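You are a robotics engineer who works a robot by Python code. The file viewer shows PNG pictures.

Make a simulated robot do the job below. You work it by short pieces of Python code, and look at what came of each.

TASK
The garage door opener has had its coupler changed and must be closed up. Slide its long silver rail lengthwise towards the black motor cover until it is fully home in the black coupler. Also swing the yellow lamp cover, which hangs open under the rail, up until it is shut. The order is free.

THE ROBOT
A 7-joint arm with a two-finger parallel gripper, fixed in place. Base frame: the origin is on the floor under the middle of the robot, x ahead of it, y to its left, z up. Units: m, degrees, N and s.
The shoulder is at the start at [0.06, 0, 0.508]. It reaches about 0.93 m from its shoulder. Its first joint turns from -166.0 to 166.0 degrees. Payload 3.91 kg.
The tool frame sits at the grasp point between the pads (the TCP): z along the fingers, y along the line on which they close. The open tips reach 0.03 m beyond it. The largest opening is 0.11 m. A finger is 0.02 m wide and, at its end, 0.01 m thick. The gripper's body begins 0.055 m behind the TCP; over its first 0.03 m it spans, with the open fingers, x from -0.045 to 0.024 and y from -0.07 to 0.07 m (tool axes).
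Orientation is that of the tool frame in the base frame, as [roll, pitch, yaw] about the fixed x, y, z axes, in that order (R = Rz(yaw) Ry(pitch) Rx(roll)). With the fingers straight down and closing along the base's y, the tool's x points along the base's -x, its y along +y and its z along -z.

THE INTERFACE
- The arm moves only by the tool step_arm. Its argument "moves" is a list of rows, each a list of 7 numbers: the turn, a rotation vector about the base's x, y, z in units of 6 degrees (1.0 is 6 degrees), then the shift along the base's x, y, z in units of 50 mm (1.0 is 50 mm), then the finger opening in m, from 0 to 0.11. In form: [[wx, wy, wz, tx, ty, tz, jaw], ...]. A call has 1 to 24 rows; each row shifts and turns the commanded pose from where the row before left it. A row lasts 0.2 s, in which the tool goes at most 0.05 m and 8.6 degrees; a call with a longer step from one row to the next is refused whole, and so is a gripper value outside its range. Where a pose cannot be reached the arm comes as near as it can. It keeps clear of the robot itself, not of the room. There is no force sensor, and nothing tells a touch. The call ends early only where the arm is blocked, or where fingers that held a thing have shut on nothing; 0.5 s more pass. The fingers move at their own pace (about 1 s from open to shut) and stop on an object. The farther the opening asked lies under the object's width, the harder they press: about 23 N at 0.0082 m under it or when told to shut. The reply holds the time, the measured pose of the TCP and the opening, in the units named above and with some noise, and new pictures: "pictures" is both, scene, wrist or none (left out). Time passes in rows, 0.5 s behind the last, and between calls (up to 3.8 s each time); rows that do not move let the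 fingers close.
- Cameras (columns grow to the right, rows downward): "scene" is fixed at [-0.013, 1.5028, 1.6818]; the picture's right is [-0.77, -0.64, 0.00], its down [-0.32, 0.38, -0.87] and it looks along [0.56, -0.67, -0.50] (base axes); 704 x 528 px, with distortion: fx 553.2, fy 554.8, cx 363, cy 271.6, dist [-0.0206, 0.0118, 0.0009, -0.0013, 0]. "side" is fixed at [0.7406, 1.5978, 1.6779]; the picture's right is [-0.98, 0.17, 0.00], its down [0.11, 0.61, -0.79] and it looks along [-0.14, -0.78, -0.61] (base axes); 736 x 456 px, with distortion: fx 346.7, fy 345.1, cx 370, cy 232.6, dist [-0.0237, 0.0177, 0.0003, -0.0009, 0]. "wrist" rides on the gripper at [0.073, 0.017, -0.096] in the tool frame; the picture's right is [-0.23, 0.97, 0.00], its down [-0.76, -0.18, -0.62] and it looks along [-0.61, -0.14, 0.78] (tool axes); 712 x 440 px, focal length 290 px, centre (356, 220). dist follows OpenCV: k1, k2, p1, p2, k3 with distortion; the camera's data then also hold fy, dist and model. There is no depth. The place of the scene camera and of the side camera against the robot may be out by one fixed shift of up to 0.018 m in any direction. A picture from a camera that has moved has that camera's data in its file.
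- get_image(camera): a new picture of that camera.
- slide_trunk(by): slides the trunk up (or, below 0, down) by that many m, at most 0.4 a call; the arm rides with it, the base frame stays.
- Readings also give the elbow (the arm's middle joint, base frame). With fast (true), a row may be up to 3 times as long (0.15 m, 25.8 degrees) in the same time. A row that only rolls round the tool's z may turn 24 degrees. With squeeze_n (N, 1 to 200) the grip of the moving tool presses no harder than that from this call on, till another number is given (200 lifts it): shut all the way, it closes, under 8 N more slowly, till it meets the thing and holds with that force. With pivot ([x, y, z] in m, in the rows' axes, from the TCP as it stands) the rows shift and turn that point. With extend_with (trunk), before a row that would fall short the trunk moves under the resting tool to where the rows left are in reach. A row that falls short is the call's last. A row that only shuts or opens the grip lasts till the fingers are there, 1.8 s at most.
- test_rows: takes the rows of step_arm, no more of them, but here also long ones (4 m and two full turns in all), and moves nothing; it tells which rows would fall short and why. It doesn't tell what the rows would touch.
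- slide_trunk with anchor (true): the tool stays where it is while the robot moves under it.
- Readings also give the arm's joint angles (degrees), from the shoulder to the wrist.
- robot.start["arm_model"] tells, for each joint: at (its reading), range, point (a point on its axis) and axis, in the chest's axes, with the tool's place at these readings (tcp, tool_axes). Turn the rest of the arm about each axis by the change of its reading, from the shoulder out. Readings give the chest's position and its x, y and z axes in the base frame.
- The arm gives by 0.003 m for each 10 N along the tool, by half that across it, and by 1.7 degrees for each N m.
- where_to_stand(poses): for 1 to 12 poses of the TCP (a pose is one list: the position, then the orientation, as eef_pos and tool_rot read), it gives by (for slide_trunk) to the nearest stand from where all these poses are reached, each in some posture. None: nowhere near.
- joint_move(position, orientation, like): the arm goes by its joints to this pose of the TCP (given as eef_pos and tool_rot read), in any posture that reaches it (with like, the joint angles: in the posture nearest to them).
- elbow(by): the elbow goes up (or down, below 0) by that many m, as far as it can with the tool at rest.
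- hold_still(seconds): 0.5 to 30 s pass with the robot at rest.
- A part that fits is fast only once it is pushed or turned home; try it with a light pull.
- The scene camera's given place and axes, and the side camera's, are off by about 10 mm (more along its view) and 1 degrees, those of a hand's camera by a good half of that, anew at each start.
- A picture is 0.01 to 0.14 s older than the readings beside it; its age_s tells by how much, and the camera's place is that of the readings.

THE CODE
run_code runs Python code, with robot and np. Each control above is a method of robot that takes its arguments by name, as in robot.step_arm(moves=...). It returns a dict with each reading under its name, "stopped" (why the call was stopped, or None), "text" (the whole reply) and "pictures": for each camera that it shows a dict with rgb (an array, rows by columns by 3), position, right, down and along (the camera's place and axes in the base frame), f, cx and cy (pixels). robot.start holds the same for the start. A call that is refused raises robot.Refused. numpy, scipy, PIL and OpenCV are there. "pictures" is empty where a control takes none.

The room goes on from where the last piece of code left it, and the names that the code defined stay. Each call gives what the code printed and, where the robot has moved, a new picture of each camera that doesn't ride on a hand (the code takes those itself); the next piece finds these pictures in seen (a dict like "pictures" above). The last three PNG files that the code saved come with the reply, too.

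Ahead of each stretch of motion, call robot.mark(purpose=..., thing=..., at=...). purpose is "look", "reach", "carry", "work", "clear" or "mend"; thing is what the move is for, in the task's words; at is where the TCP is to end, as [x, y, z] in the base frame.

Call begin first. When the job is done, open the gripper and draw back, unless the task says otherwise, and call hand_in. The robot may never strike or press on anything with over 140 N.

Request:
begin()

```text
The code runs in /workdir/runs/start0.
t: 0.0
eef_pos: [0.4468, 0.0462, 0.8306]
tool_rot: [-179.8, -0.1, 180.0]
opening: 0.1101
joint angles: [-4.2, 6.5, 2.9, 62.3, -0.3, 111.2, 6.9]
elbow: [0.141, 0.0083, 0.8773]
trunk travel left (down, up): [-0.063, 0.127]
chest position: [0.0013, 0.0013, 0.5075]
chest axes: [[1.0, 0.0, -0.0014], [0.0, 1.0, -0.0013], [0.0014, 0.0013, 1.0]]
at 0 s; pictures: scene, side
```

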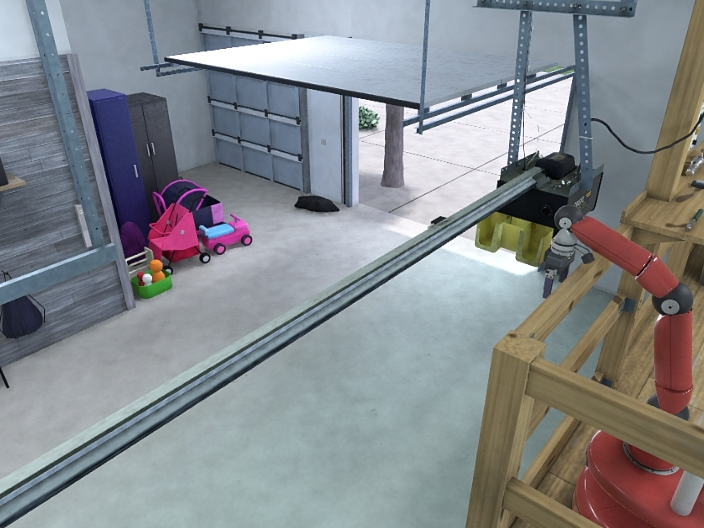

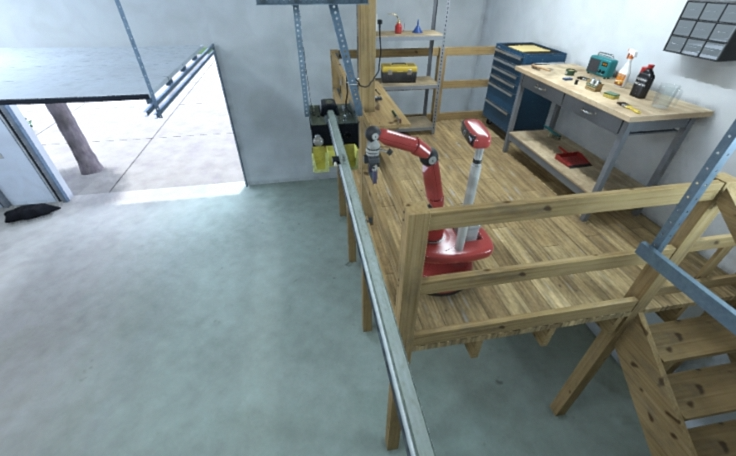

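```python
import numpy as np, cv2, json
from PIL import Image
print(robot.start.keys())
print(robot.start['text'])
print(json.dumps(robot.start['arm_model'],default=str))
P={}
for c in ['scene','side','wrist']:
    r=robot.get_image(camera=c)
    P[c]=r['pictures'][c]
    print(c,{k:v for k,v in P[c].items() if k!='rgb'})
def crop(p,box,s,name):
    im=Image.fromarray(np.asarray(p['rgb'],dtype=np.uint8)).crop(box)
    im=im.resize((im.width*s,im.height*s),Image.BICUBIC); im.save(name)
crop(P['scene'],(420,120,660,320),5,'a.png')
crop(P['side'],(280,80,440,220),7,'b.png')
crop(P['wrist'],(0,0,712,440),2,'c.png')
```

```text
dict_keys(['stopped', 'text', 't', 'eef_pos', 'tool_rot', 'opening', 'joint angles', 'elbow', 'trunk travel left (down, up)', 'chest position', 'chest axes', 'pictures', 'arm_model'])
t: 0.0
eef_pos: [0.4468, 0.0462, 0.8306]
tool_rot: [-179.8, -0.1, 180.0]
opening: 0.1101
joint angles: [-4.2, 6.5, 2.9, 62.3, -0.3, 111.2, 6.9]
elbow: [0.141, 0.0083, 0.8773]
trunk travel left (down, up): [-0.063, 0.127]
chest position: [0.0013, 0.0013, 0.5075]
chest axes: [[1.0, 0.0, -0.0014], [0.0, 1.0, -0.0013], [0.0014, 0.0013, 1.0]]
{"at": [-4.18, 6.46, 2.88, 62.34, -0.34, 111.18, 6.92], "range": [[-164.0, 164.0], [-84.0, 118.0], [-147.0, 147.0], [2.0, 147.0], [-164.0, 164.0], [-115.0, 115.0], [-172.0, 172.0]], "point": [[0.0595, -0.0004, -0.1672], [0.0593, -0.0007, 0.0003], [0.0717, 0.0001, 0.1119], [0.1383, 0.0066, 0.3682], [0.2269, 0.017, 0.4438], [0.4443, 0.0433, 0.5291], [0.4444, 0.0434, 0.4591]], "axis": [[0.0014, 0.0013, -1.0], [-0.0729, 0.9973, 0.0012], [0.1108, 0.0069, 0.9938], [-0.1226, 0.9924, 0.0068], [0.925, 0.1118, 0.3632], [-0.1205, 0.9927, 0.0013], [0.0018, 0.0015, -1.0]], "slides": [false, false, false, false, false, false, false], "tcp": [0.4447, 0.0436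, 0.3241], "tool_axes": [[-1.0, -0.0001, -0.0018], [-0.0001, 1.0, 0.0015], [0.0018, 0.0015, -1.0]]}
scene {'position': array([-0.013 ,  1.5028,  1.6818]), 'right': array([-0.7682, -0.6402,  0.    ]), 'down': array([-0.3184,  0.382 , -0.8676]), 'along': array([ 0.5554, -0.6665, -0.4973]), 'f': 553.2, 'cx': 363.0, 'cy': 271.6, 'fy': 554.8, 'dist': array([-0.0206,  0.0118,  0.0009, -0.0013,  0.    ]), 'model': 'radial', 'age_s': 0.088}
side {'position': array([0.7406, 1.5978, 1.6779]), 'right': array([-0.9849,  0.173 ,  0.    ]), 'down': array([ 0.1063,  0.6055, -0.7887]), 'along': array([-0.1364, -0.7768, -0.6148]), 'f': 346.7, 'cx': 370.0, 'cy': 232.6, 'fy': 345.1, 'dist': array([-0.0237,  0.0177,  0.0003, -0.0009,  0.    ]), 'model': 'radial', 'age_s': 0.096}
wrist {'position': array([0.3744, 0.064 , 0.9244]), 'right': array([0.2273, 0.9738, 0.0017]), 'down': array([ 0.7618, -0.179 ,  0.6227]), 'along': array([ 0.6066, -0.1403, -0.7825]), 'f': 290.5, 'cx': 356.0, 'cy': 220.0, 'age_s': 0.043}
at 0 s; pictures: a.png, b.png, c.png
```

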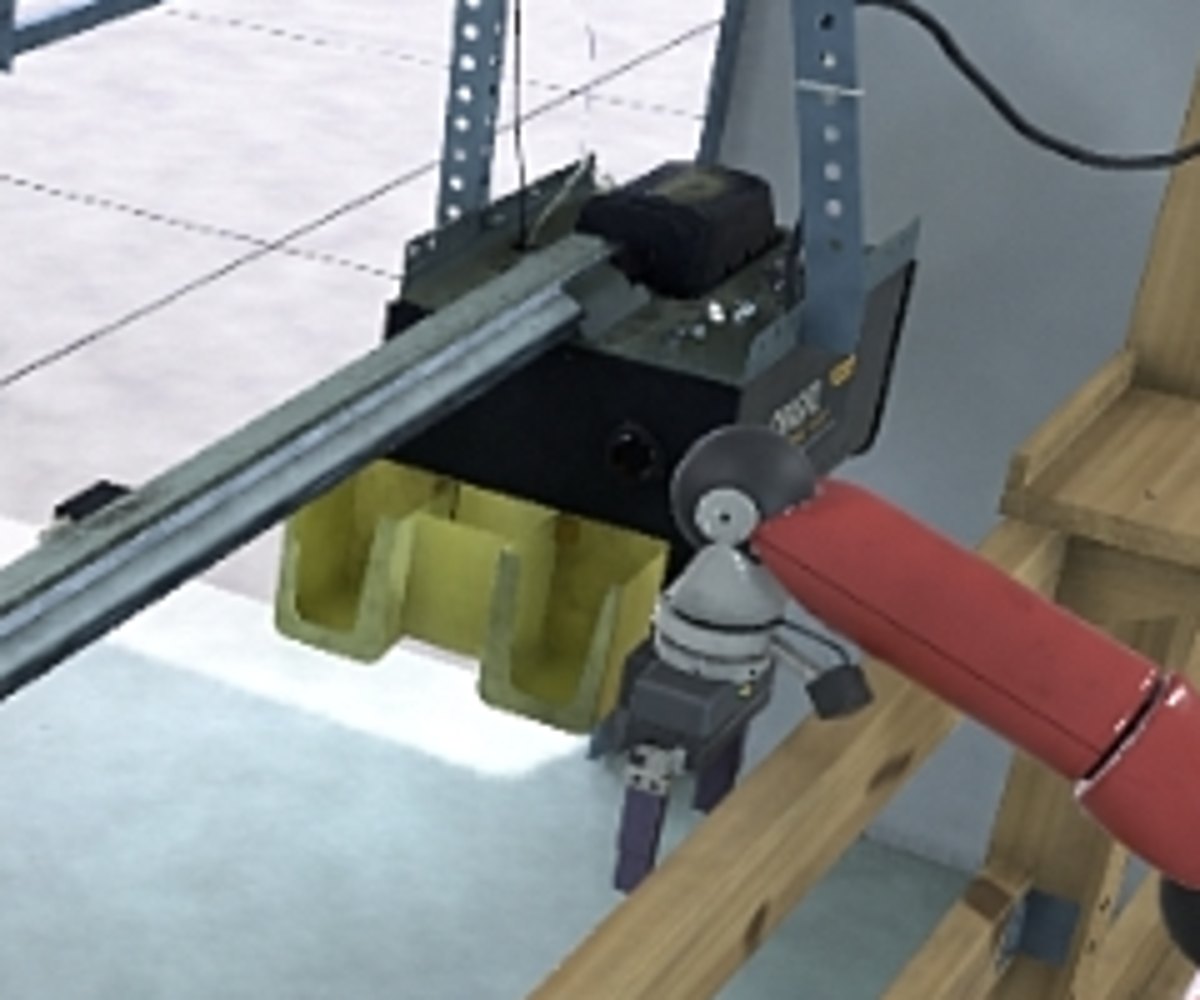

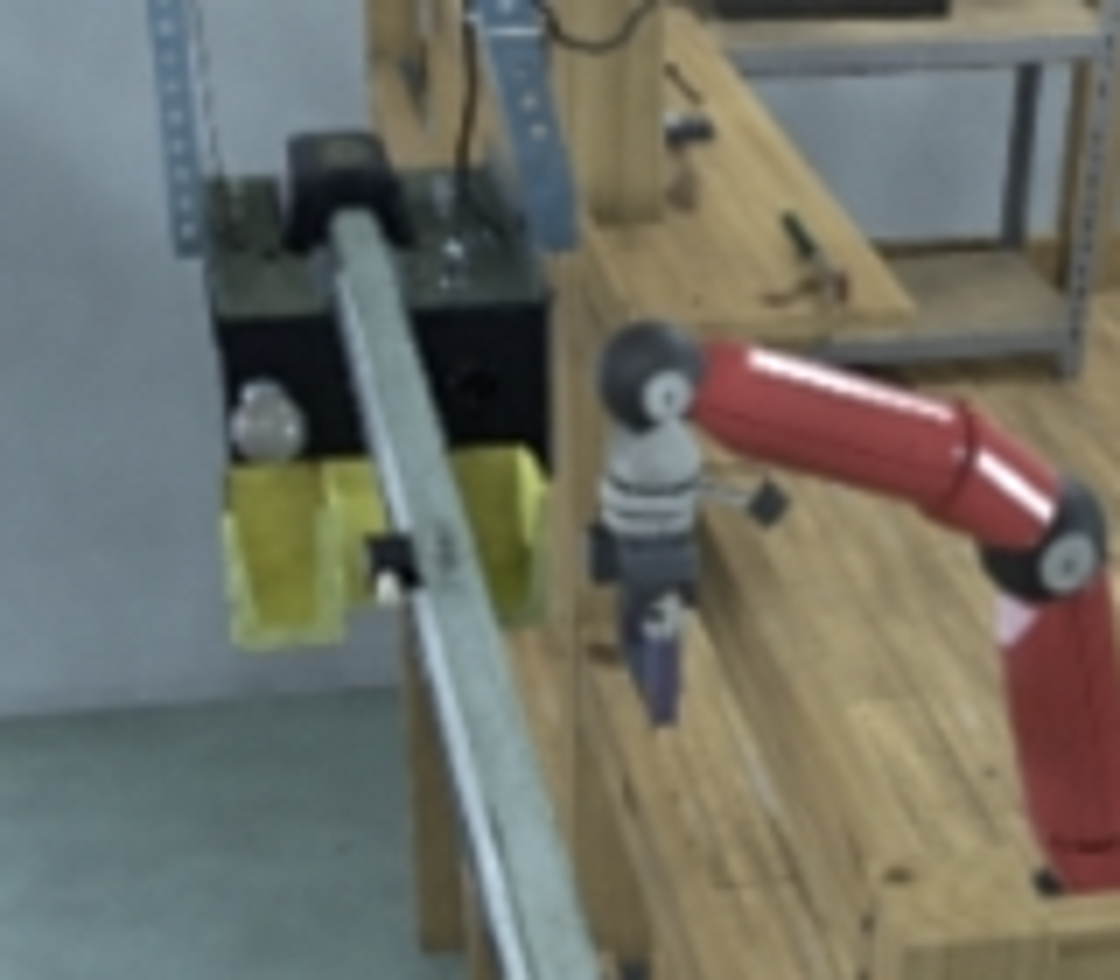

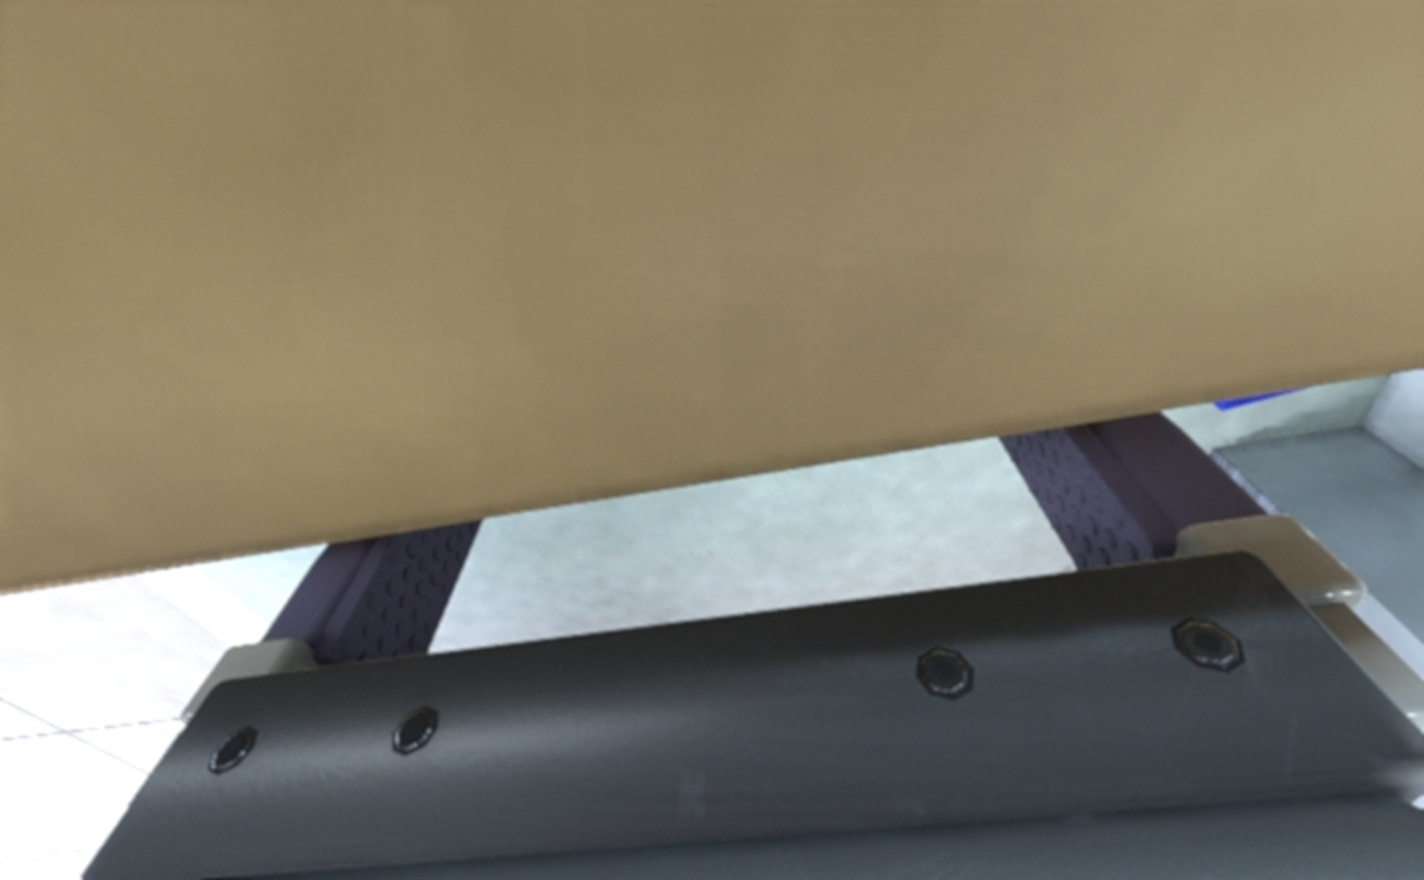

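```python
from PIL import ImageDraw
def avg(c,n=8):
    ims=[]
    for i in range(n):
        p=robot.get_image(camera=c)['pictures'][c]; ims.append(np.asarray(p['rgb'],float))
    p=dict(p); p['rgb']=np.mean(ims,0); return p
def K(p): return np.array([[p['f'],0,p['cx']],[0,p.get('fy',p['f']),p['cy']],[0,0,1.]])
def D(p): return np.array(p.get('dist',np.zeros(5)),float)
def Rc(p): return np.array([p['right'],p['down'],p['along']])
def ray(p,uv):
    x=cv2.undistortPoints(np.array([[uv]],float),K(p),D(p))[0,0]
    d=Rc(p).T@np.array([x[0],x[1],1.]); return np.array(p['position']),d/np.linalg.norm(d)
def proj(p,X):
    X=np.atleast_2d(np.array(X,float)); Y=(X-p['position'])@Rc(p).T
    return cv2.projectPoints(Y,np.zeros(3),np.zeros(3),K(p),D(p))[0][:,0]
def tri(*obs):
    A=np.zeros((3,3));b=np.zeros(3);rs=[]
    for p,uv in obs:
        o,d=ray(p,uv);M=np.eye(3)-np.outer(d,d);A+=M;b+=M@o;rs.append((o,M))
    X=np.linalg.solve(A,b); return X,[round(float(np.linalg.norm(M@(X-o))),4) for o,M in rs]
def onplane(p,uv,ax,val):
    o,d=ray(p,uv); return o+d*(val-o[ax])/d[ax]
def view(p,box,s,name,gamma=1.0,pts=None,lines=None,step=10,grid=True):
    a=np.clip(np.asarray(p['rgb'],float)/255,0,1)**gamma*255
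    im=Image.fromarray(a.astype(np.uint8)).crop(box)
    im=im.resize((int(im.width*s),int(im.height*s)),Image.LANCZOS); d=ImageDraw.Draw(im)
    T=lambda u,v:((u+.5-box[0])*s,(v+.5-box[1])*s)
    if grid:
        for u in range((box[0]//step+1)*step,box[2],step):
            x=T(u,0)[0]; d.line([(x,0),(x,8)],fill='red'); d.text((x-8,9),str(u),fill='red')
            for v in range((box[1]//step+1)*step,box[3],step):
                y=T(0,v)[1]; d.ellipse([x-1,y-1,x+1,y+1],fill='red')
        for v in range((box[1]//step+1)*step,box[3],step):
            y=T(0,v)[1]; d.line([(0,y),(8,y)],fill='red'); d.text((10,y-5),str(v),fill='red')
    if pts is not None:
        for u,v in proj(p,pts):
            x,y=T(u,v); d.ellipse([x-4,y-4,x+4,y+4],outline='lime')
    if lines is not None:
        for A,B in lines:
            q=proj(p,np.linspace(A,B,20)); d.line([T(u,v) for u,v in q],fill='cyan')
    im.save(name)
np.set_printoptions(precision=4,suppress=True)
S0=avg('scene');D0=avg('side');W0=avg('wrist',3)
am=robot.start['arm_model']; ch=np.array(robot.start['chest position']); CA=np.array(robot.start['chest axes'])
pts=np.array(am['point']+[am['tcp']])@CA+ch
e=np.array(robot.start['eef_pos'])
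pts=np.vstack([pts,e+[0,.06,-.03],e+[0,-.06,-.03],W0['position']])
print(pts)
view(S0,(460,140,620,310),7,'a.png',.7,pts)
view(D0,(295,90,405,200),10,'b.png',.7,pts)
view(S0,(440,180,704,528),3.5,'c.png',.8,pts,step=20)
```

```text
[[ 0.0606  0.0007  0.3402]
 [ 0.0606  0.0006  0.5077]
 [ 0.0732  0.0015  0.6193]
 [ 0.1401  0.0084  0.8755]
 [ 0.2288  0.0189  0.951 ]
 [ 0.4463  0.0453  1.0359]
 [ 0.4463  0.0453  0.9659]
 [ 0.4465  0.0453  0.8309]
 [ 0.4468  0.1062  0.8006]
 [ 0.4468 -0.0138  0.8006]
 [ 0.3744  0.064   0.9244]]
at 0 s; pictures: a.png, b.png, c.png
```

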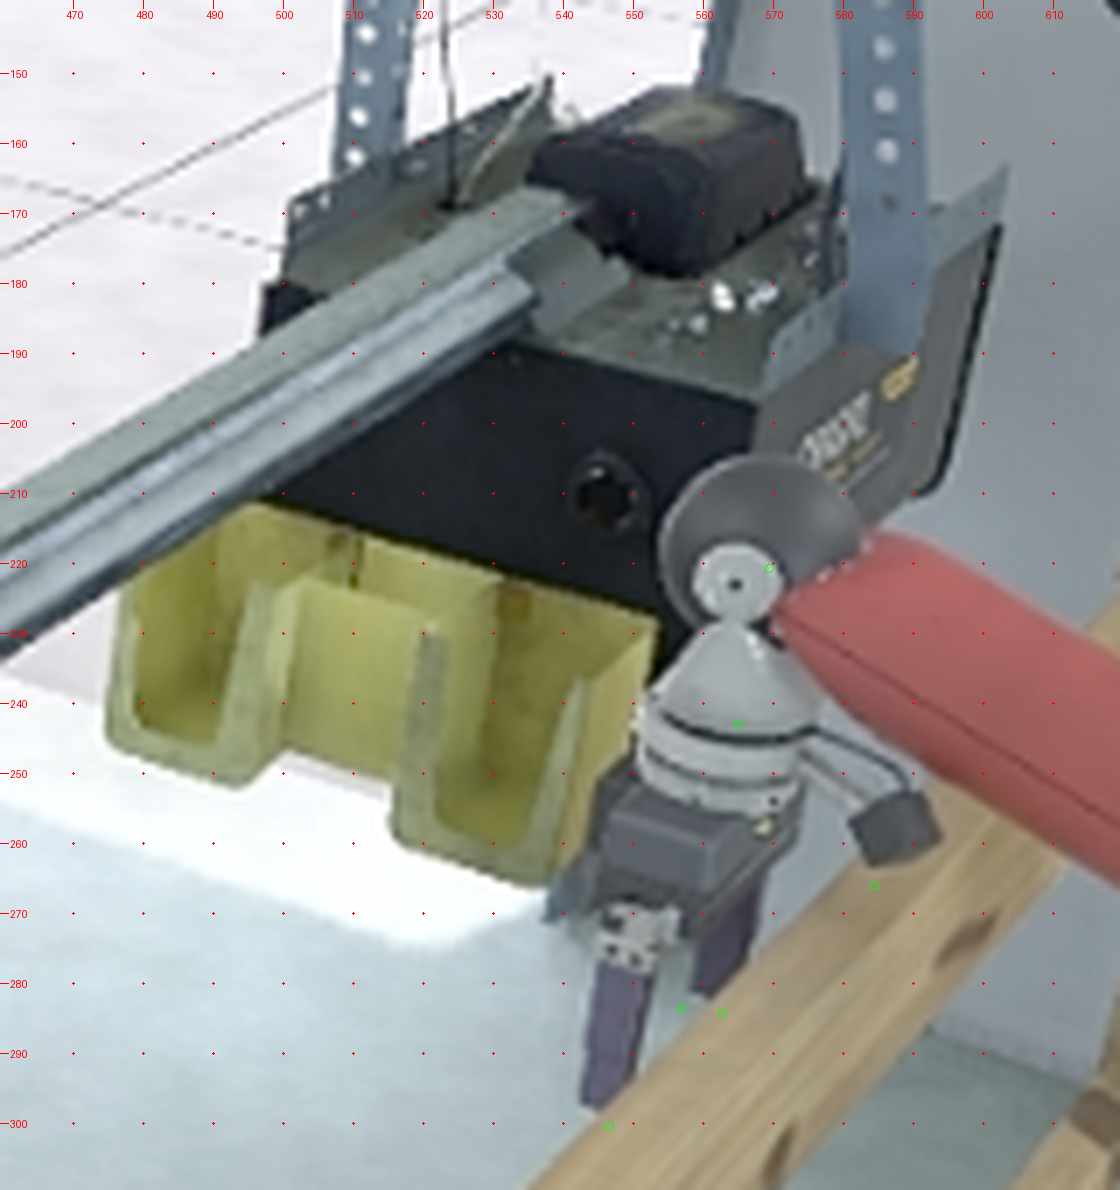

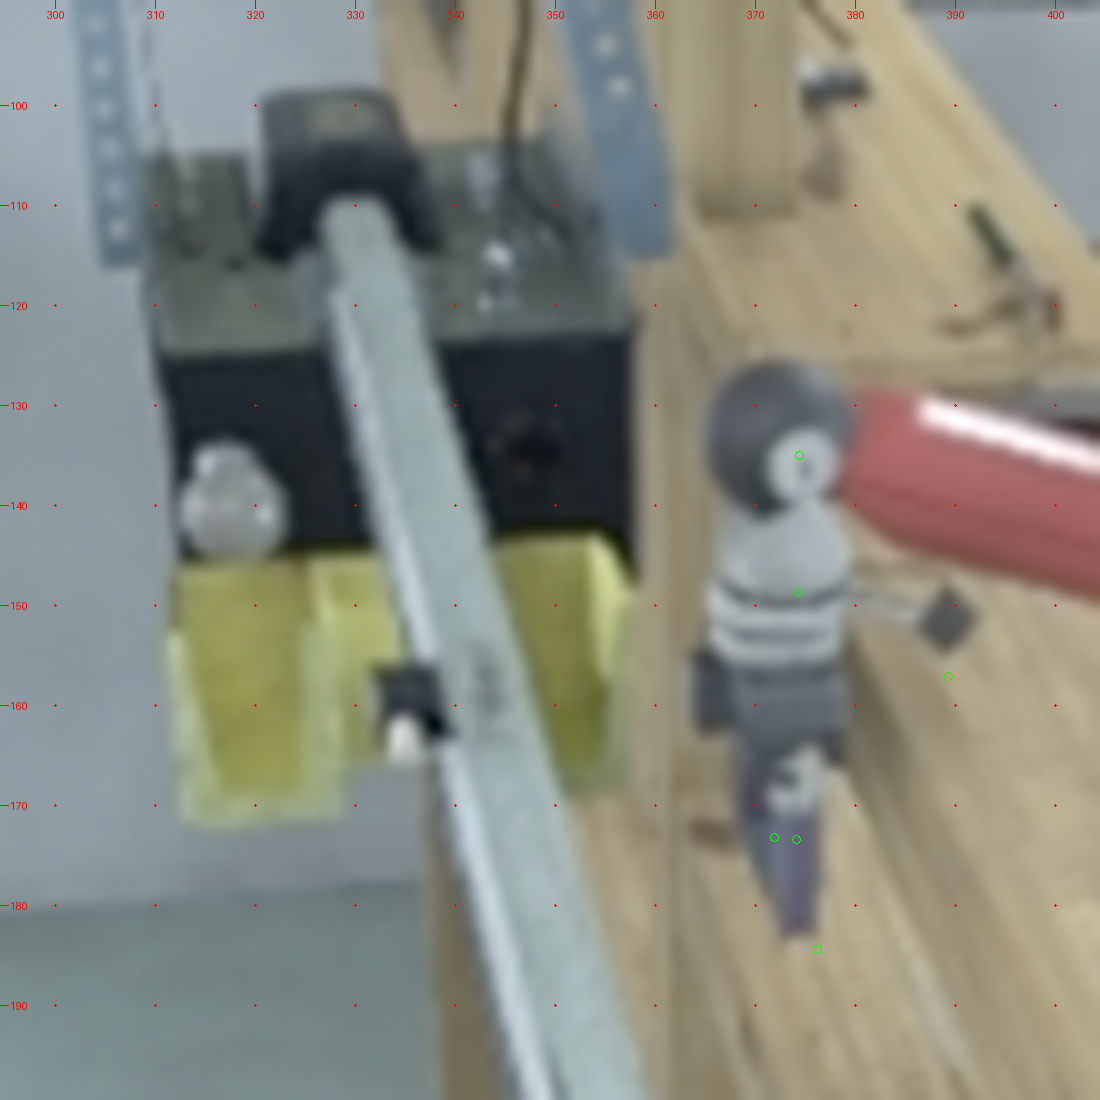

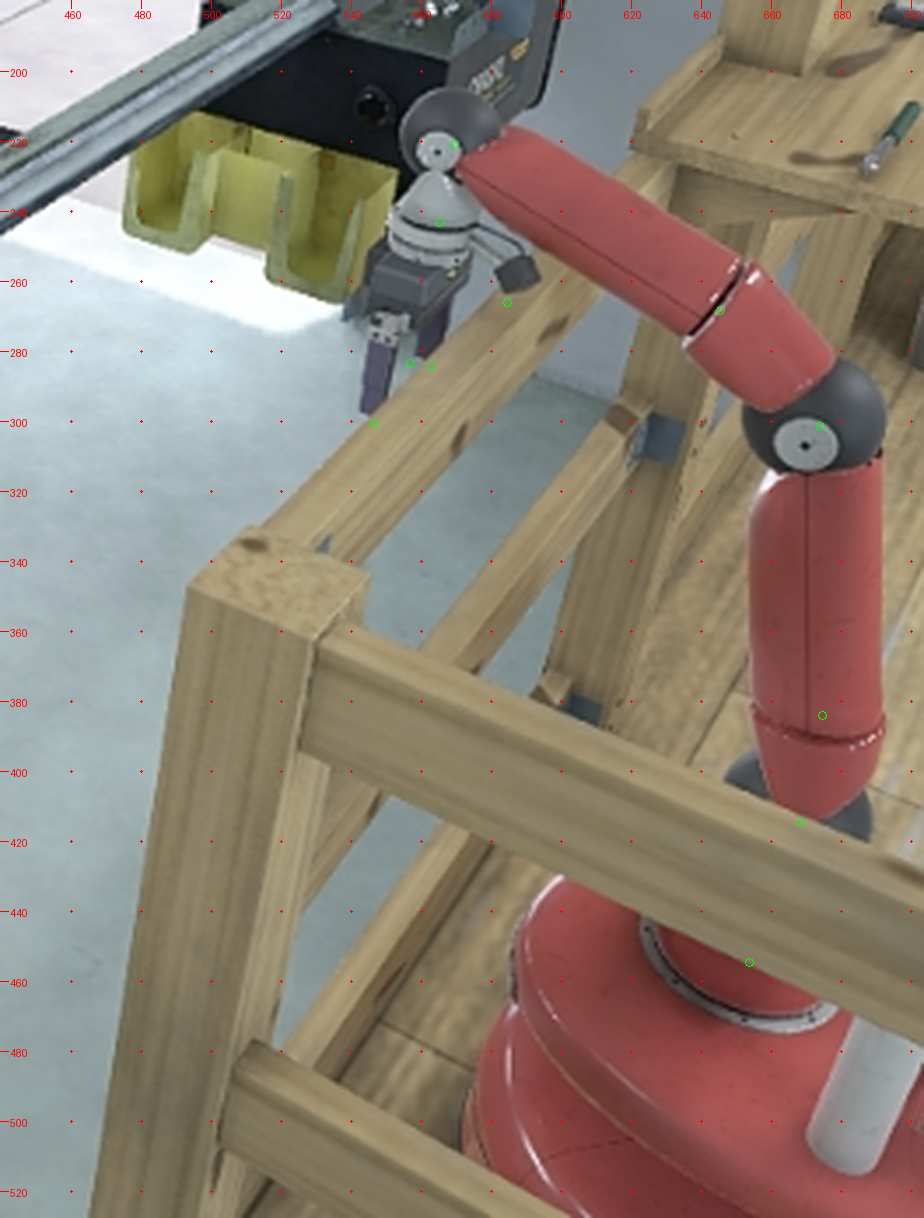

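```python
from scipy.spatial.transform import Rotation as Rot
from scipy.optimize import least_squares
def rotcam(p,rv,dp=np.zeros(3)):
    q=dict(p);R=Rot.from_rotvec(rv).as_matrix()
    for k in ['right','down','along']: q[k]=R@np.array(p[k])
    q['position']=np.array(p['position'])+dp
    return q
def calib(p,X,uv):
    f=lambda v:np.r_[(proj(rotcam(p,v[:3],v[3:]),X)-uv).ravel()/0.7,v[:3]/np.radians(.6),v[3:]/.01]
    r=least_squares(f,np.zeros(6)); print(np.degrees(r.x[:3]),r.x[3:],r.fun); return r.x
cs=calib(S0,pts[[5,8,9,3]],np.array([[568,218.5],[544.8,297.7],[560.5,282],[672,298.5]]))
cd=calib(D0,pts[[5,8,3]],np.array([[372.5,133.3],[374.2,183],[428.7,156.7]]))
S=rotcam(S0,cs[:3],cs[3:]);Dd=rotcam(D0,cd[:3],cd[3:])
for n,a,b in [('box top front near',(567.5,197),(357.5,122.5)),
 ('box top front far',(497.5,180),(310.5,125)),
 ('socket',(546,210),(347,134.5)),
 ('cover far bottom front',(475,245.5),(312.7,172)),
 ('cover far lobe inner',(494.5,252),(328.5,171.5)),
 ('cover near bottom front',(538,266.5),(357,168.5)),
 ('cover near top back',(553,228),(354.5,143)),
 ('cover near top front',(543,236),(358,149)),
 ('rail end far',(535,166),(327,109.5)),
 ('rail end near',(543,168.5),(332.5,109.3)),
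 ('label',(558,156.5),(328.5,101)),
 ('post top far-front',(493,347.5),(407,215)),
 ]:
    print(n,*tri((S,a),(Dd,b)))
view(S,(380,170,520,280),8,'a.png',.8)
view(Dd,(330,170,470,300),8,'b.png',.8)
view(Dd,(340,280,480,456),6,'c.png',.8)
```

```text
[ 0.0954  0.1253 -0.1984] [ 0.      0.0013 -0.0021] [-0.4228 -0.3714  0.0978  0.3817  0.6481 -0.3198 -0.2654  0.3298  0.159
  0.2088 -0.3306  0.0026  0.1257 -0.2088]
[ 0.2041  0.2128 -0.1362] [-0.0024  0.0007 -0.0023] [ 0.092   0.2448  0.1162  0.1075 -0.1322 -0.3107  0.3402  0.3547 -0.227
 -0.2404  0.0656 -0.2273]
box top front near [ 0.4994 -0.0819  1.0457] [0.0, 0.0]
box top front far [ 0.7313 -0.0794  1.0462] [0.0021, 0.0021]
socket [ 0.555  -0.0748  0.9899] [0.0002, 0.0002]
cover far bottom front [0.745  0.0002 0.8336] [0.0002, 0.0002]
cover far lobe inner [0.6661 0.0151 0.8396] [0.002, 0.002]
cover near bottom front [0.5191 0.0072 0.8375] [0.0002, 0.0002]
cover near top back [ 0.5192 -0.064   0.9448] [0.0013, 0.0013]
cover near top front [0.5144 0.0244 0.9517] [0.0007, 0.0007]
rail end far [ 0.642  -0.1498  1.0943] [0.0017, 0.0017]
rail end near [ 0.6146 -0.1496  1.0931] [0.0025, 0.0025]
label [ 0.6233 -0.2888  1.0937] [0.0009, 0.0009]
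post top far-front [0.3998 0.5379 0.8988] [0.0003, 0.0003]
at 0 s; pictures: a.png, b.png, c.png
```

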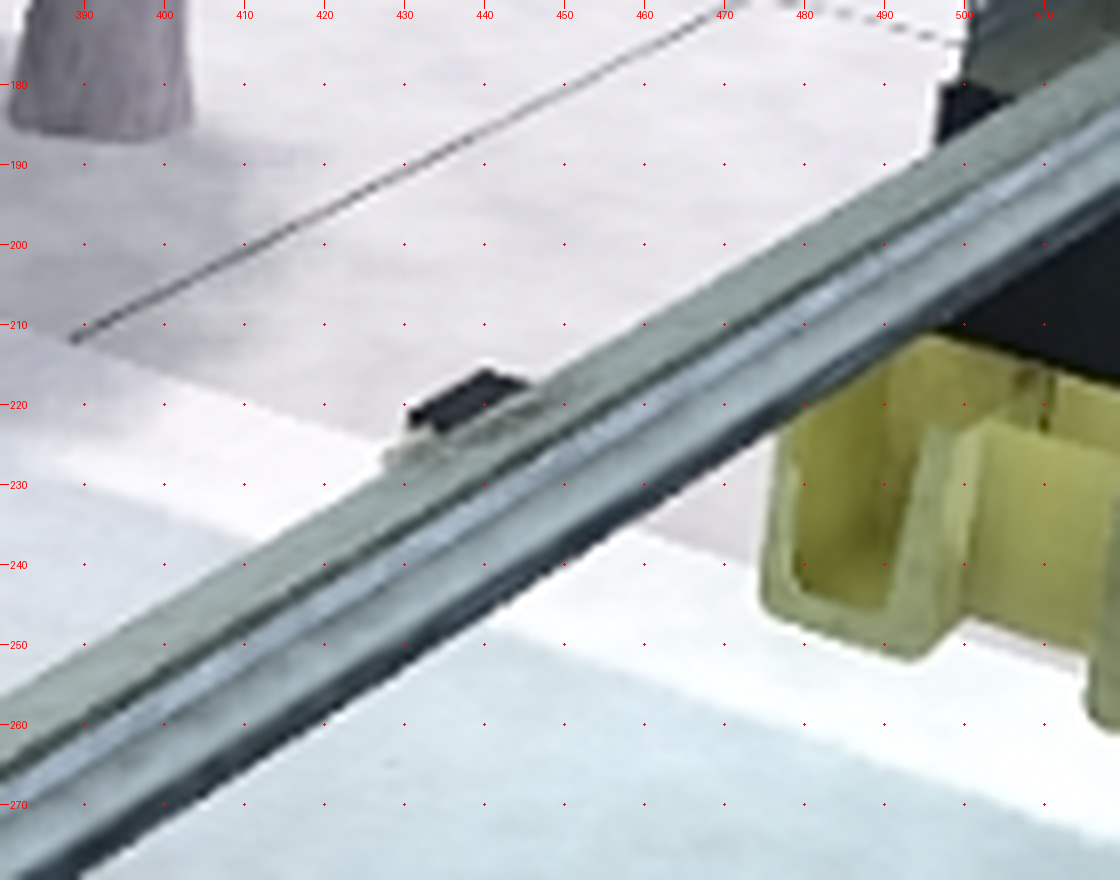

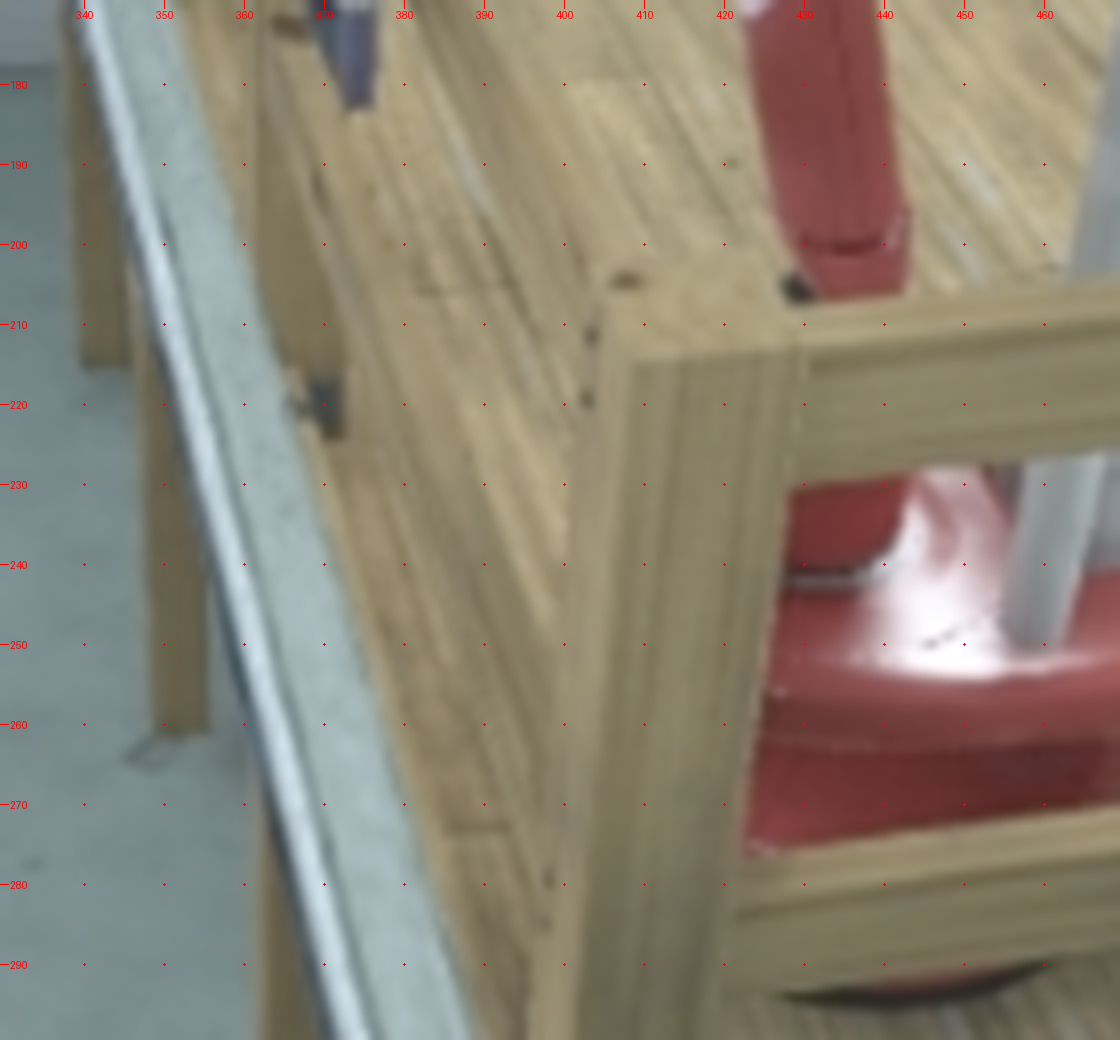

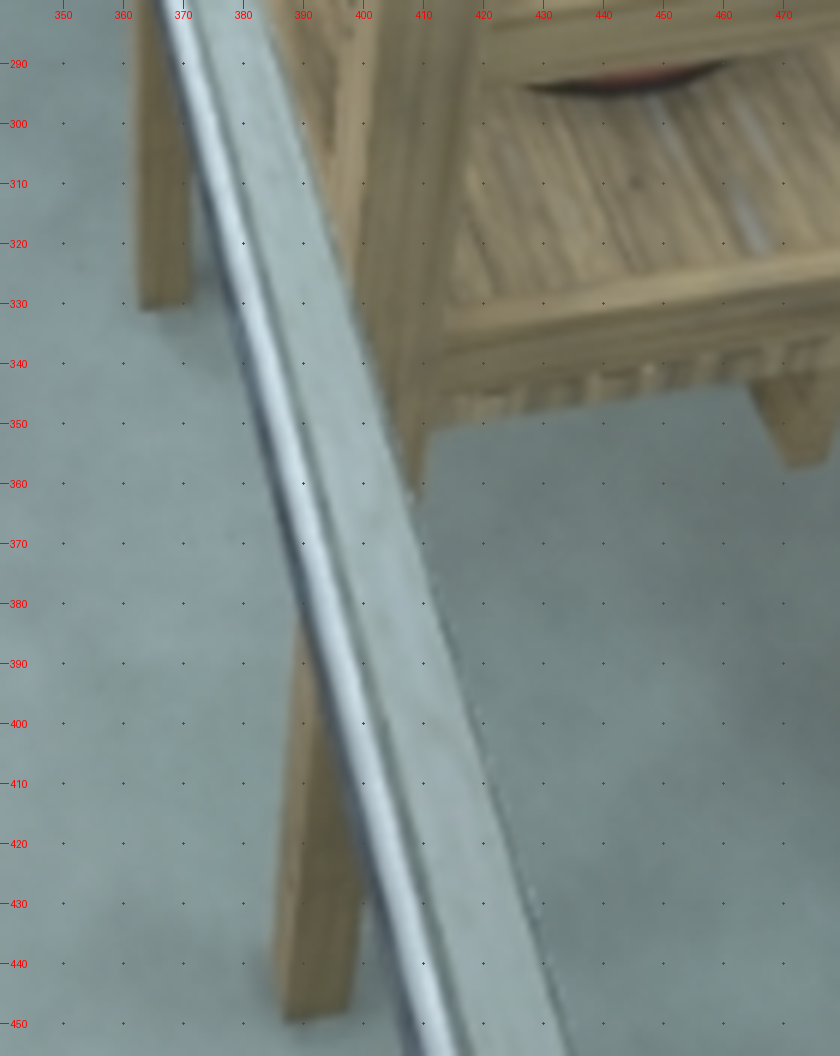

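```python
view(S,(0,440,120,528),10,'a.png',.8)
view(S,(505,145,585,205),15,'b.png',.5,grid=False)
view(S,(465,195,570,275),12,'c.png',.7)
def plane(p,a,b):
    o,d1=ray(p,a);_,d2=ray(p,b);n=np.cross(d1,d2);n/=np.linalg.norm(n);return n,n@o
def line_at(p1,p2,y):
    return np.linalg.solve(np.array([p1[0],p2[0],[0,1,0]]),[p1[1],p2[1],y])
g=S['rgb'].mean(2)
for u in [10,100,250,400,470]:
    v0=int(500-u*0.635)-12
    print(u,[(v,int(g[v,u])) for v in range(v0,min(528,v0+62))])
```

```text
10 [(481, 194), (482, 193), (483, 193), (484, 188), (485, 190), (486, 203), (487, 157), (488, 71), (489, 45), (490, 52), (491, 48), (492, 59), (493, 148), (494, 175), (495, 154), (496, 150), (497, 149), (498, 150), (499, 135), (500, 95), (501, 89), (502, 104), (503, 112), (504, 121), (505, 129), (506, 135), (507, 141), (508, 144), (509, 136), (510, 141), (511, 143), (512, 140), (513, 143), (514, 135), (515, 116), (516, 85), (517, 66), (518, 43), (519, 40), (520, 38), (521, 44), (522, 43), (523, 51), (524, 164), (525, 182), (526, 174), (527, 173)]
100 [(424, 181), (425, 188), (426, 193), (427, 195), (428, 194), (429, 191), (430, 187), (431, 187), (432, 186), (433, 125), (434, 59), (435, 63), (436, 62), (437, 64), (438, 118), (439, 151), (440, 137), (441, 133), (442, 138), (443, 143), (444, 102), (445, 84), (446, 93), (447, 100), (448, 106), (449, 119), (450, 130), (451, 140), (452, 147), (453, 143), (454, 149), (455, 151), (456, 154), (457, 150), (458, 133), (459, 102), (460, 66), (461, 22), (462, 26), (463, 46), (464, 35), (465, 33), (466, 158), (467, 179), (468, 171), (469, 171), (470, 173), (471, 176), (472, 176), (473, 174), (474, 174), (475, 173), (476, 173), (477, 172), (478, 172), (479, 173), (480, 172), (481, 170), (482, 171), (483, 170), (484, 172), (485, 173)]
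250 [(329, 153), (330, 152), (331, 150), (332, 154), (333, 178), (334, 181), (335, 178), (336, 178), (337, 180), (338, 182), (339, 182), (340, 176), (341, 166), (342, 160), (343, 100), (344, 60), (345, 58), (346, 69), (347, 140), (348, 169), (349, 172), (350, 172), (351, 163), (352, 92), (353, 98), (354, 111), (355, 119), (356, 129), (357, 142), (358, 152), (359, 153), (360, 153), (361, 148), (362, 132), (363, 100), (364, 70), (365, 49), (366, 43), (367, 49), (368, 35), (369, 75), (370, 166), (371, 168), (372, 164), (373, 164), (374, 166), (375, 166), (376, 166), (377, 165), (378, 162), (379, 163), (380, 164), (381, 165), (382, 166), (383, 164), (384, 164), (385, 166), (386, 167), (387, 167), (388, 165), (389, 167), (390, 167)]
400 [(234, 216), (235, 214), (236, 215), (237, 222), (238, 222), (239, 221), (240, 218), (241, 217), (242, 218), (243, 222), (244, 218), (245, 170), (246, 142), (247, 140), (248, 149), (249, 157), (250, 152), (251, 148), (252, 140), (253, 62), (254, 53), (255, 84), (256, 146), (257, 160), (258, 159), (259, 133), (260, 98), (261, 118), (262, 135), (263, 145), (264, 161), (265, 164), (266, 163), (267, 135), (268, 73), (269, 43), (270, 47), (271, 44), (272, 101), (273, 200), (274, 213), (275, 205), (276, 202), (277, 196), (278, 196), (279, 198), (280, 196), (281, 199), (282, 199), (283, 196), (284, 194), (285, 193), (286, 194), (287, 191), (288, 193), (289, 187), (290, 186), (291, 187), (292, 186), (293, 185), (294, 185), (295, 184)]
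470 [(189, 234), (190, 231), (191, 231), (192, 229), (193, 230), (194, 230), (195, 223), (196, 221), (197, 224), (198, 225), (199, 227), (200, 225), (201, 224), (202, 230), (203, 226), (204, 148), (205, 133), (206, 135), (207, 140), (208, 138), (209, 135), (210, 134), (211, 78), (212, 69), (213, 122), (214, 169), (215, 169), (216, 134), (217, 119), (218, 137), (219, 153), (220, 159), (221, 169), (222, 162), (223, 119), (224, 69), (225, 43), (226, 37), (227, 72), (228, 212), (229, 228), (230, 220), (231, 218), (232, 219), (233, 216), (234, 213), (235, 214), (236, 214), (237, 208), (238, 205), (239, 217), (240, 245), (241, 244), (242, 242), (243, 242), (244, 243), (245, 245), (246, 246), (247, 245), (248, 245), (249, 243), (250, 244)]
at 0 s; pictures: a.png, b.png, c.png
```

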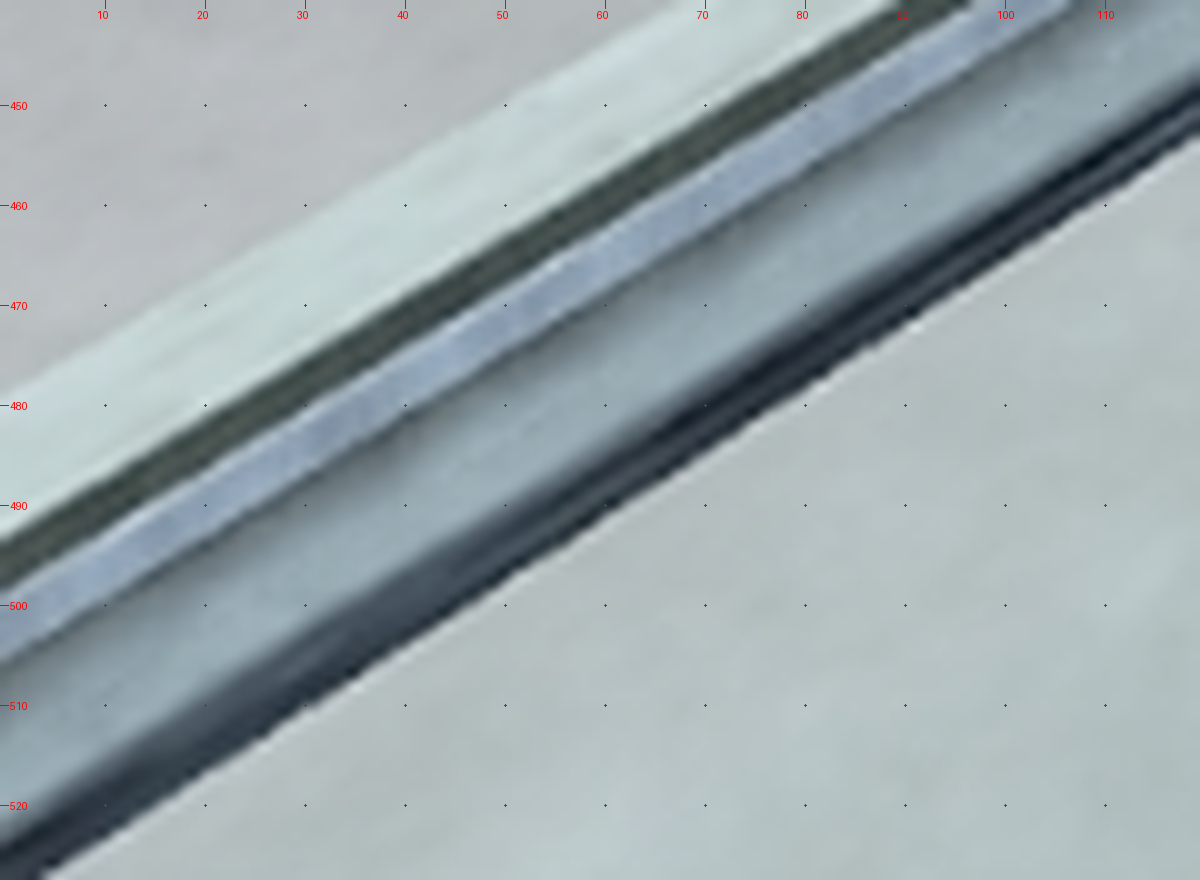

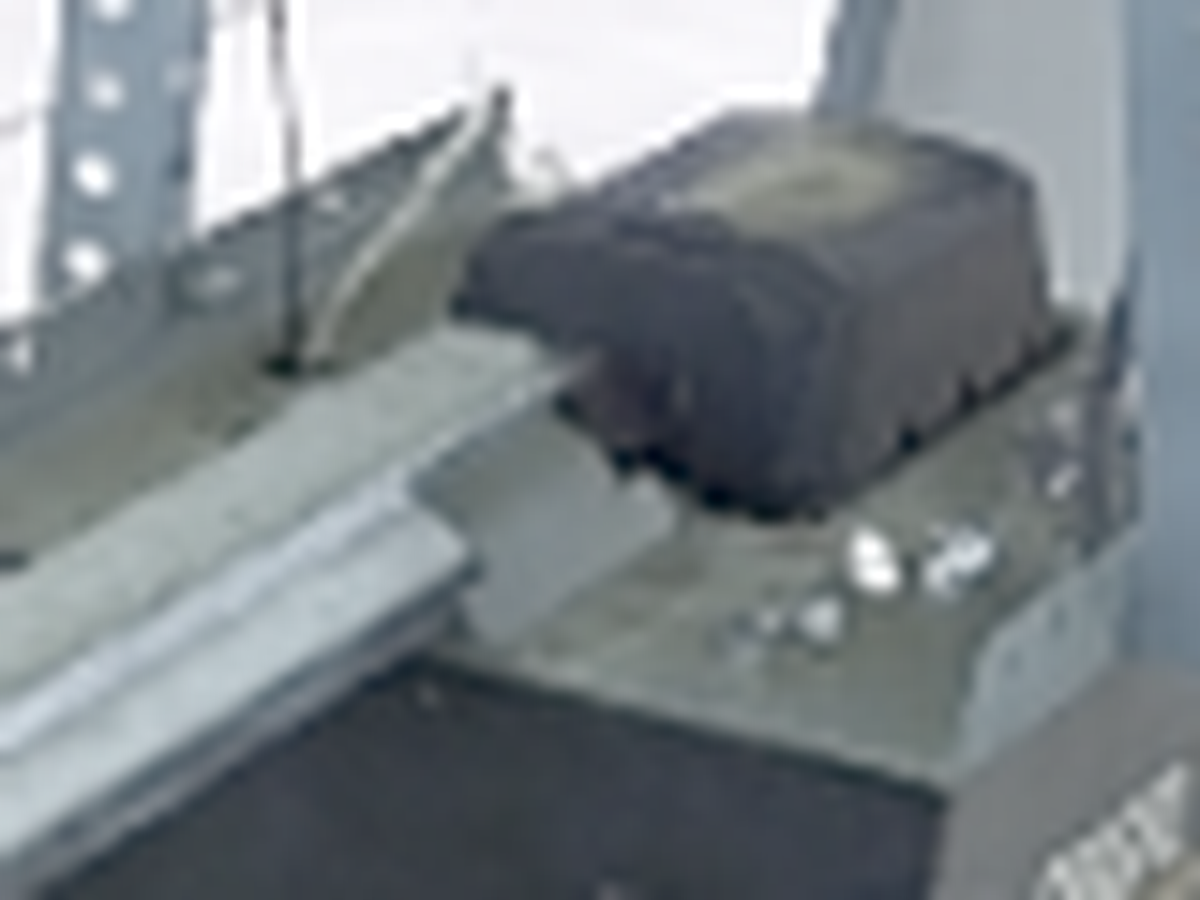

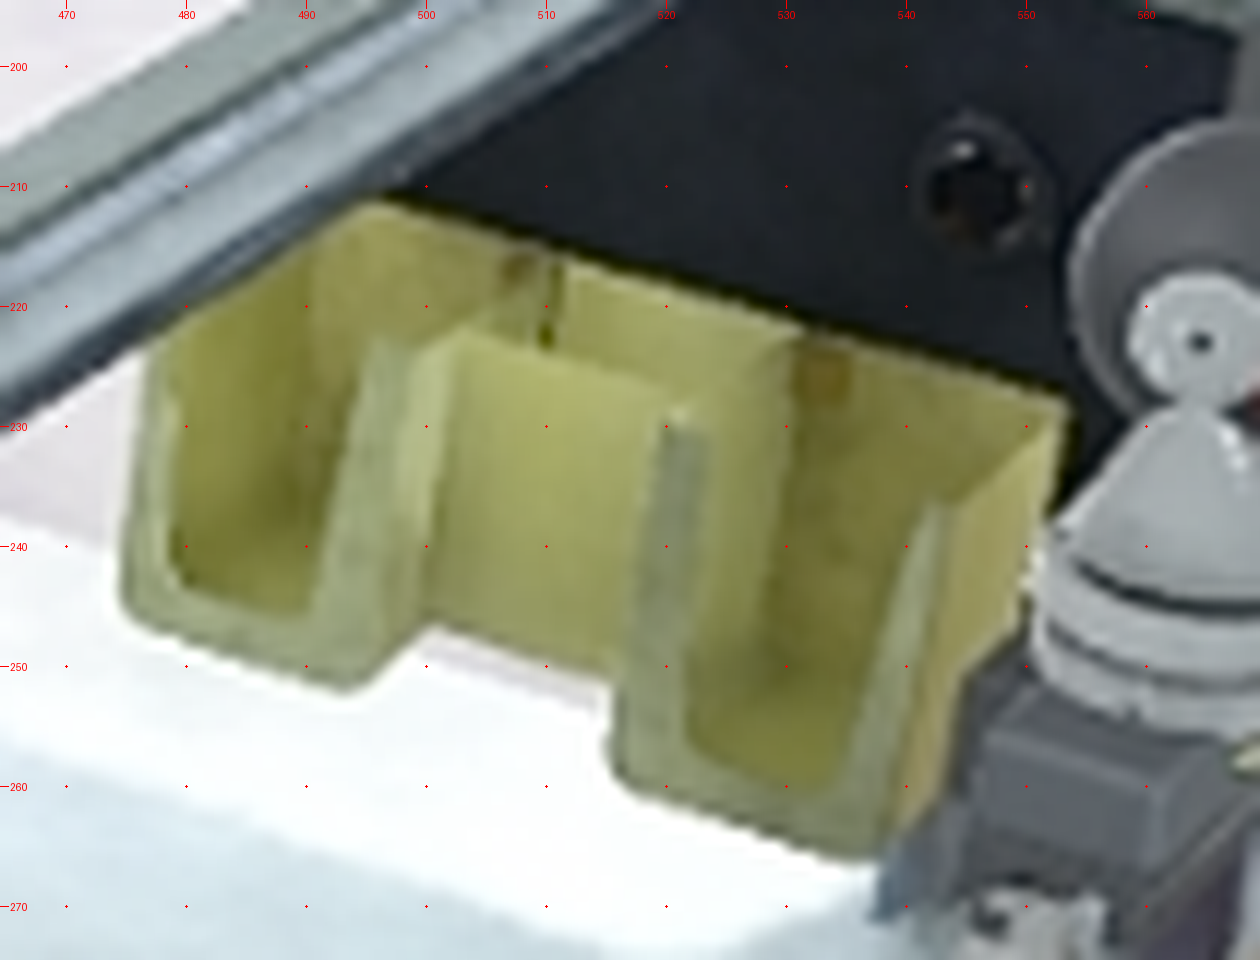

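```python
g=Dd['rgb'].mean(2)
for v,u0 in [(135,326),(200,342),(300,364),(400,390),(450,402)]:
    print(v,[(u,int(g[v,u])) for u in range(u0,u0+36)])
# rail edges
s_far=plane(S,(10,473),(470,203.5)); s_near=plane(S,(10,487.2),(470,210.7)); s_bot=plane(S,(10,523.5),(470,227.4))
d_near=plane(Dd,(340.3,135),(433.3,450)); d_far=plane(Dd,(333,135),(415.5,450)); d_bot=plane(Dd,(346,200),(405,450))
for y in [-.1,.1,.3,.6,1.0]:
    print(y,line_at(s_far,d_far,y),line_at(s_near,d_near,y))
for x in [.595,.6,.605,.61]:
    print('bottom silhouette',x,line_at(s_bot,(np.array([1,0,0]),x),.1))
for z in [1.04,1.05,1.06,1.07]:
    print('far silhouette',z,line_at(d_bot,(np.array([0,0,1]),z),.1))
# railing
w=plane(W0,(0,297),(711,184)); sb=plane(S,(514,330),(572,277))
for y in [-.3,0,.3]: print('beam far top',line_at(w,sb,y))
print('switch',tri((S,(440,216)),(Dd,(332,156))),tri((S,(428,227)),(Dd,(334,165))))
print('box rear low',onplane(S,(592,210),0,.5),onplane(S,(602,171),0,.5))
print('box front low',onplane(Dd,(358,148),1,-.08))
print('shelf corner',tri((S,(620.5,218)),(Dd,(369,126))))
view(S,(510,200,660,360),7,'a.png',1)
```

```text
135 [(326, 16), (327, 17), (328, 17), (329, 26), (330, 64), (331, 111), (332, 148), (333, 143), (334, 128), (335, 133), (336, 136), (337, 136), (338, 141), (339, 146), (340, 125), (341, 54), (342, 8), (343, 11), (344, 16), (345, 13), (346, 9), (347, 7), (348, 7), (349, 7), (350, 7), (351, 14), (352, 14), (353, 15), (354, 16), (355, 16), (356, 15), (357, 18), (358, 53), (359, 98), (360, 113), (361, 103)]
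200 [(342, 70), (343, 71), (344, 70), (345, 78), (346, 85), (347, 115), (348, 177), (349, 201), (350, 152), (351, 115), (352, 147), (353, 157), (354, 160), (355, 162), (356, 163), (357, 160), (358, 153), (359, 138), (360, 127), (361, 110), (362, 94), (363, 92), (364, 92), (365, 90), (366, 88), (367, 88), (368, 91), (369, 105), (370, 116), (371, 113), (372, 104), (373, 109), (374, 118), (375, 122), (376, 118), (377, 112)]
300 [(364, 67), (365, 68), (366, 67), (367, 67), (368, 67), (369, 68), (370, 68), (371, 74), (372, 123), (373, 174), (374, 202), (375, 202), (376, 141), (377, 117), (378, 144), (379, 165), (380, 166), (381, 164), (382, 158), (383, 158), (384, 160), (385, 154), (386, 156), (387, 160), (388, 148), (389, 123), (390, 124), (391, 108), (392, 97), (393, 87), (394, 75), (395, 77), (396, 110), (397, 111), (398, 119), (399, 119)]
400 [(390, 92), (391, 93), (392, 81), (393, 74), (394, 64), (395, 65), (396, 87), (397, 131), (398, 166), (399, 190), (400, 195), (401, 161), (402, 120), (403, 107), (404, 113), (405, 150), (406, 157), (407, 154), (408, 150), (409, 148), (410, 145), (411, 141), (412, 139), (413, 141), (414, 145), (415, 146), (416, 148), (417, 141), (418, 105), (419, 103), (420, 115), (421, 115), (422, 113), (423, 111), (424, 111), (425, 109)]
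450 [(402, 101), (403, 102), (404, 104), (405, 97), (406, 80), (407, 68), (408, 67), (409, 109), (410, 152), (411, 177), (412, 196), (413, 195), (414, 149), (415, 106), (416, 100), (417, 116), (418, 142), (419, 143), (420, 141), (421, 144), (422, 146), (423, 144), (424, 143), (425, 144), (426, 145), (427, 145), (428, 145), (429, 143), (430, 142), (431, 145), (432, 135), (433, 101), (434, 110), (435, 119), (436, 114), (437, 113)]
-0.1 [ 0.6445 -0.1     1.0928] [ 0.614  -0.1     1.0977]
0.1 [0.6432 0.1    1.0952] [0.6134 0.1    1.0997]
0.3 [0.6419 0.3    1.0977] [0.6128 0.3    1.1018]
0.6 [0.64   0.6    1.1013] [0.6119 0.6    1.1049]
1.0 [0.6374 1.     1.1062] [0.6107 1.     1.1091]
bottom silhouette 0.595 [0.595  0.1    1.0672]
bottom silhouette 0.6 [0.6    0.1    1.0623]
bottom silhouette 0.605 [0.605  0.1    1.0573]
bottom silhouette 0.61 [0.61   0.1    1.0523]
far silhouette 1.04 [0.6439 0.1    1.04  ]
far silhouette 1.05 [0.6455 0.1    1.05  ]
far silhouette 1.06 [0.6471 0.1    1.06  ]
far silhouette 1.07 [0.6486 0.1    1.07  ]
beam far top [ 0.327  -0.3     0.9696]
beam far top [0.3461 0.     0.9546]
beam far top [0.3653 0.3    0.9395]
switch (array([0.6646, 0.374 , 1.0926]), [0.0005, 0.0005]) (array([0.6629, 0.4307, 1.0829]), [0.0004, 0.0004])
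box rear low [ 0.5    -0.3706  0.9063] [ 0.5    -0.3869  1.0439]
box front low [ 0.4995 -0.08    0.9101]
shelf corner (array([ 0.3952, -0.3396,  0.9208]), [0.0032, 0.0032])
at 0 s; pictures: a.png
```

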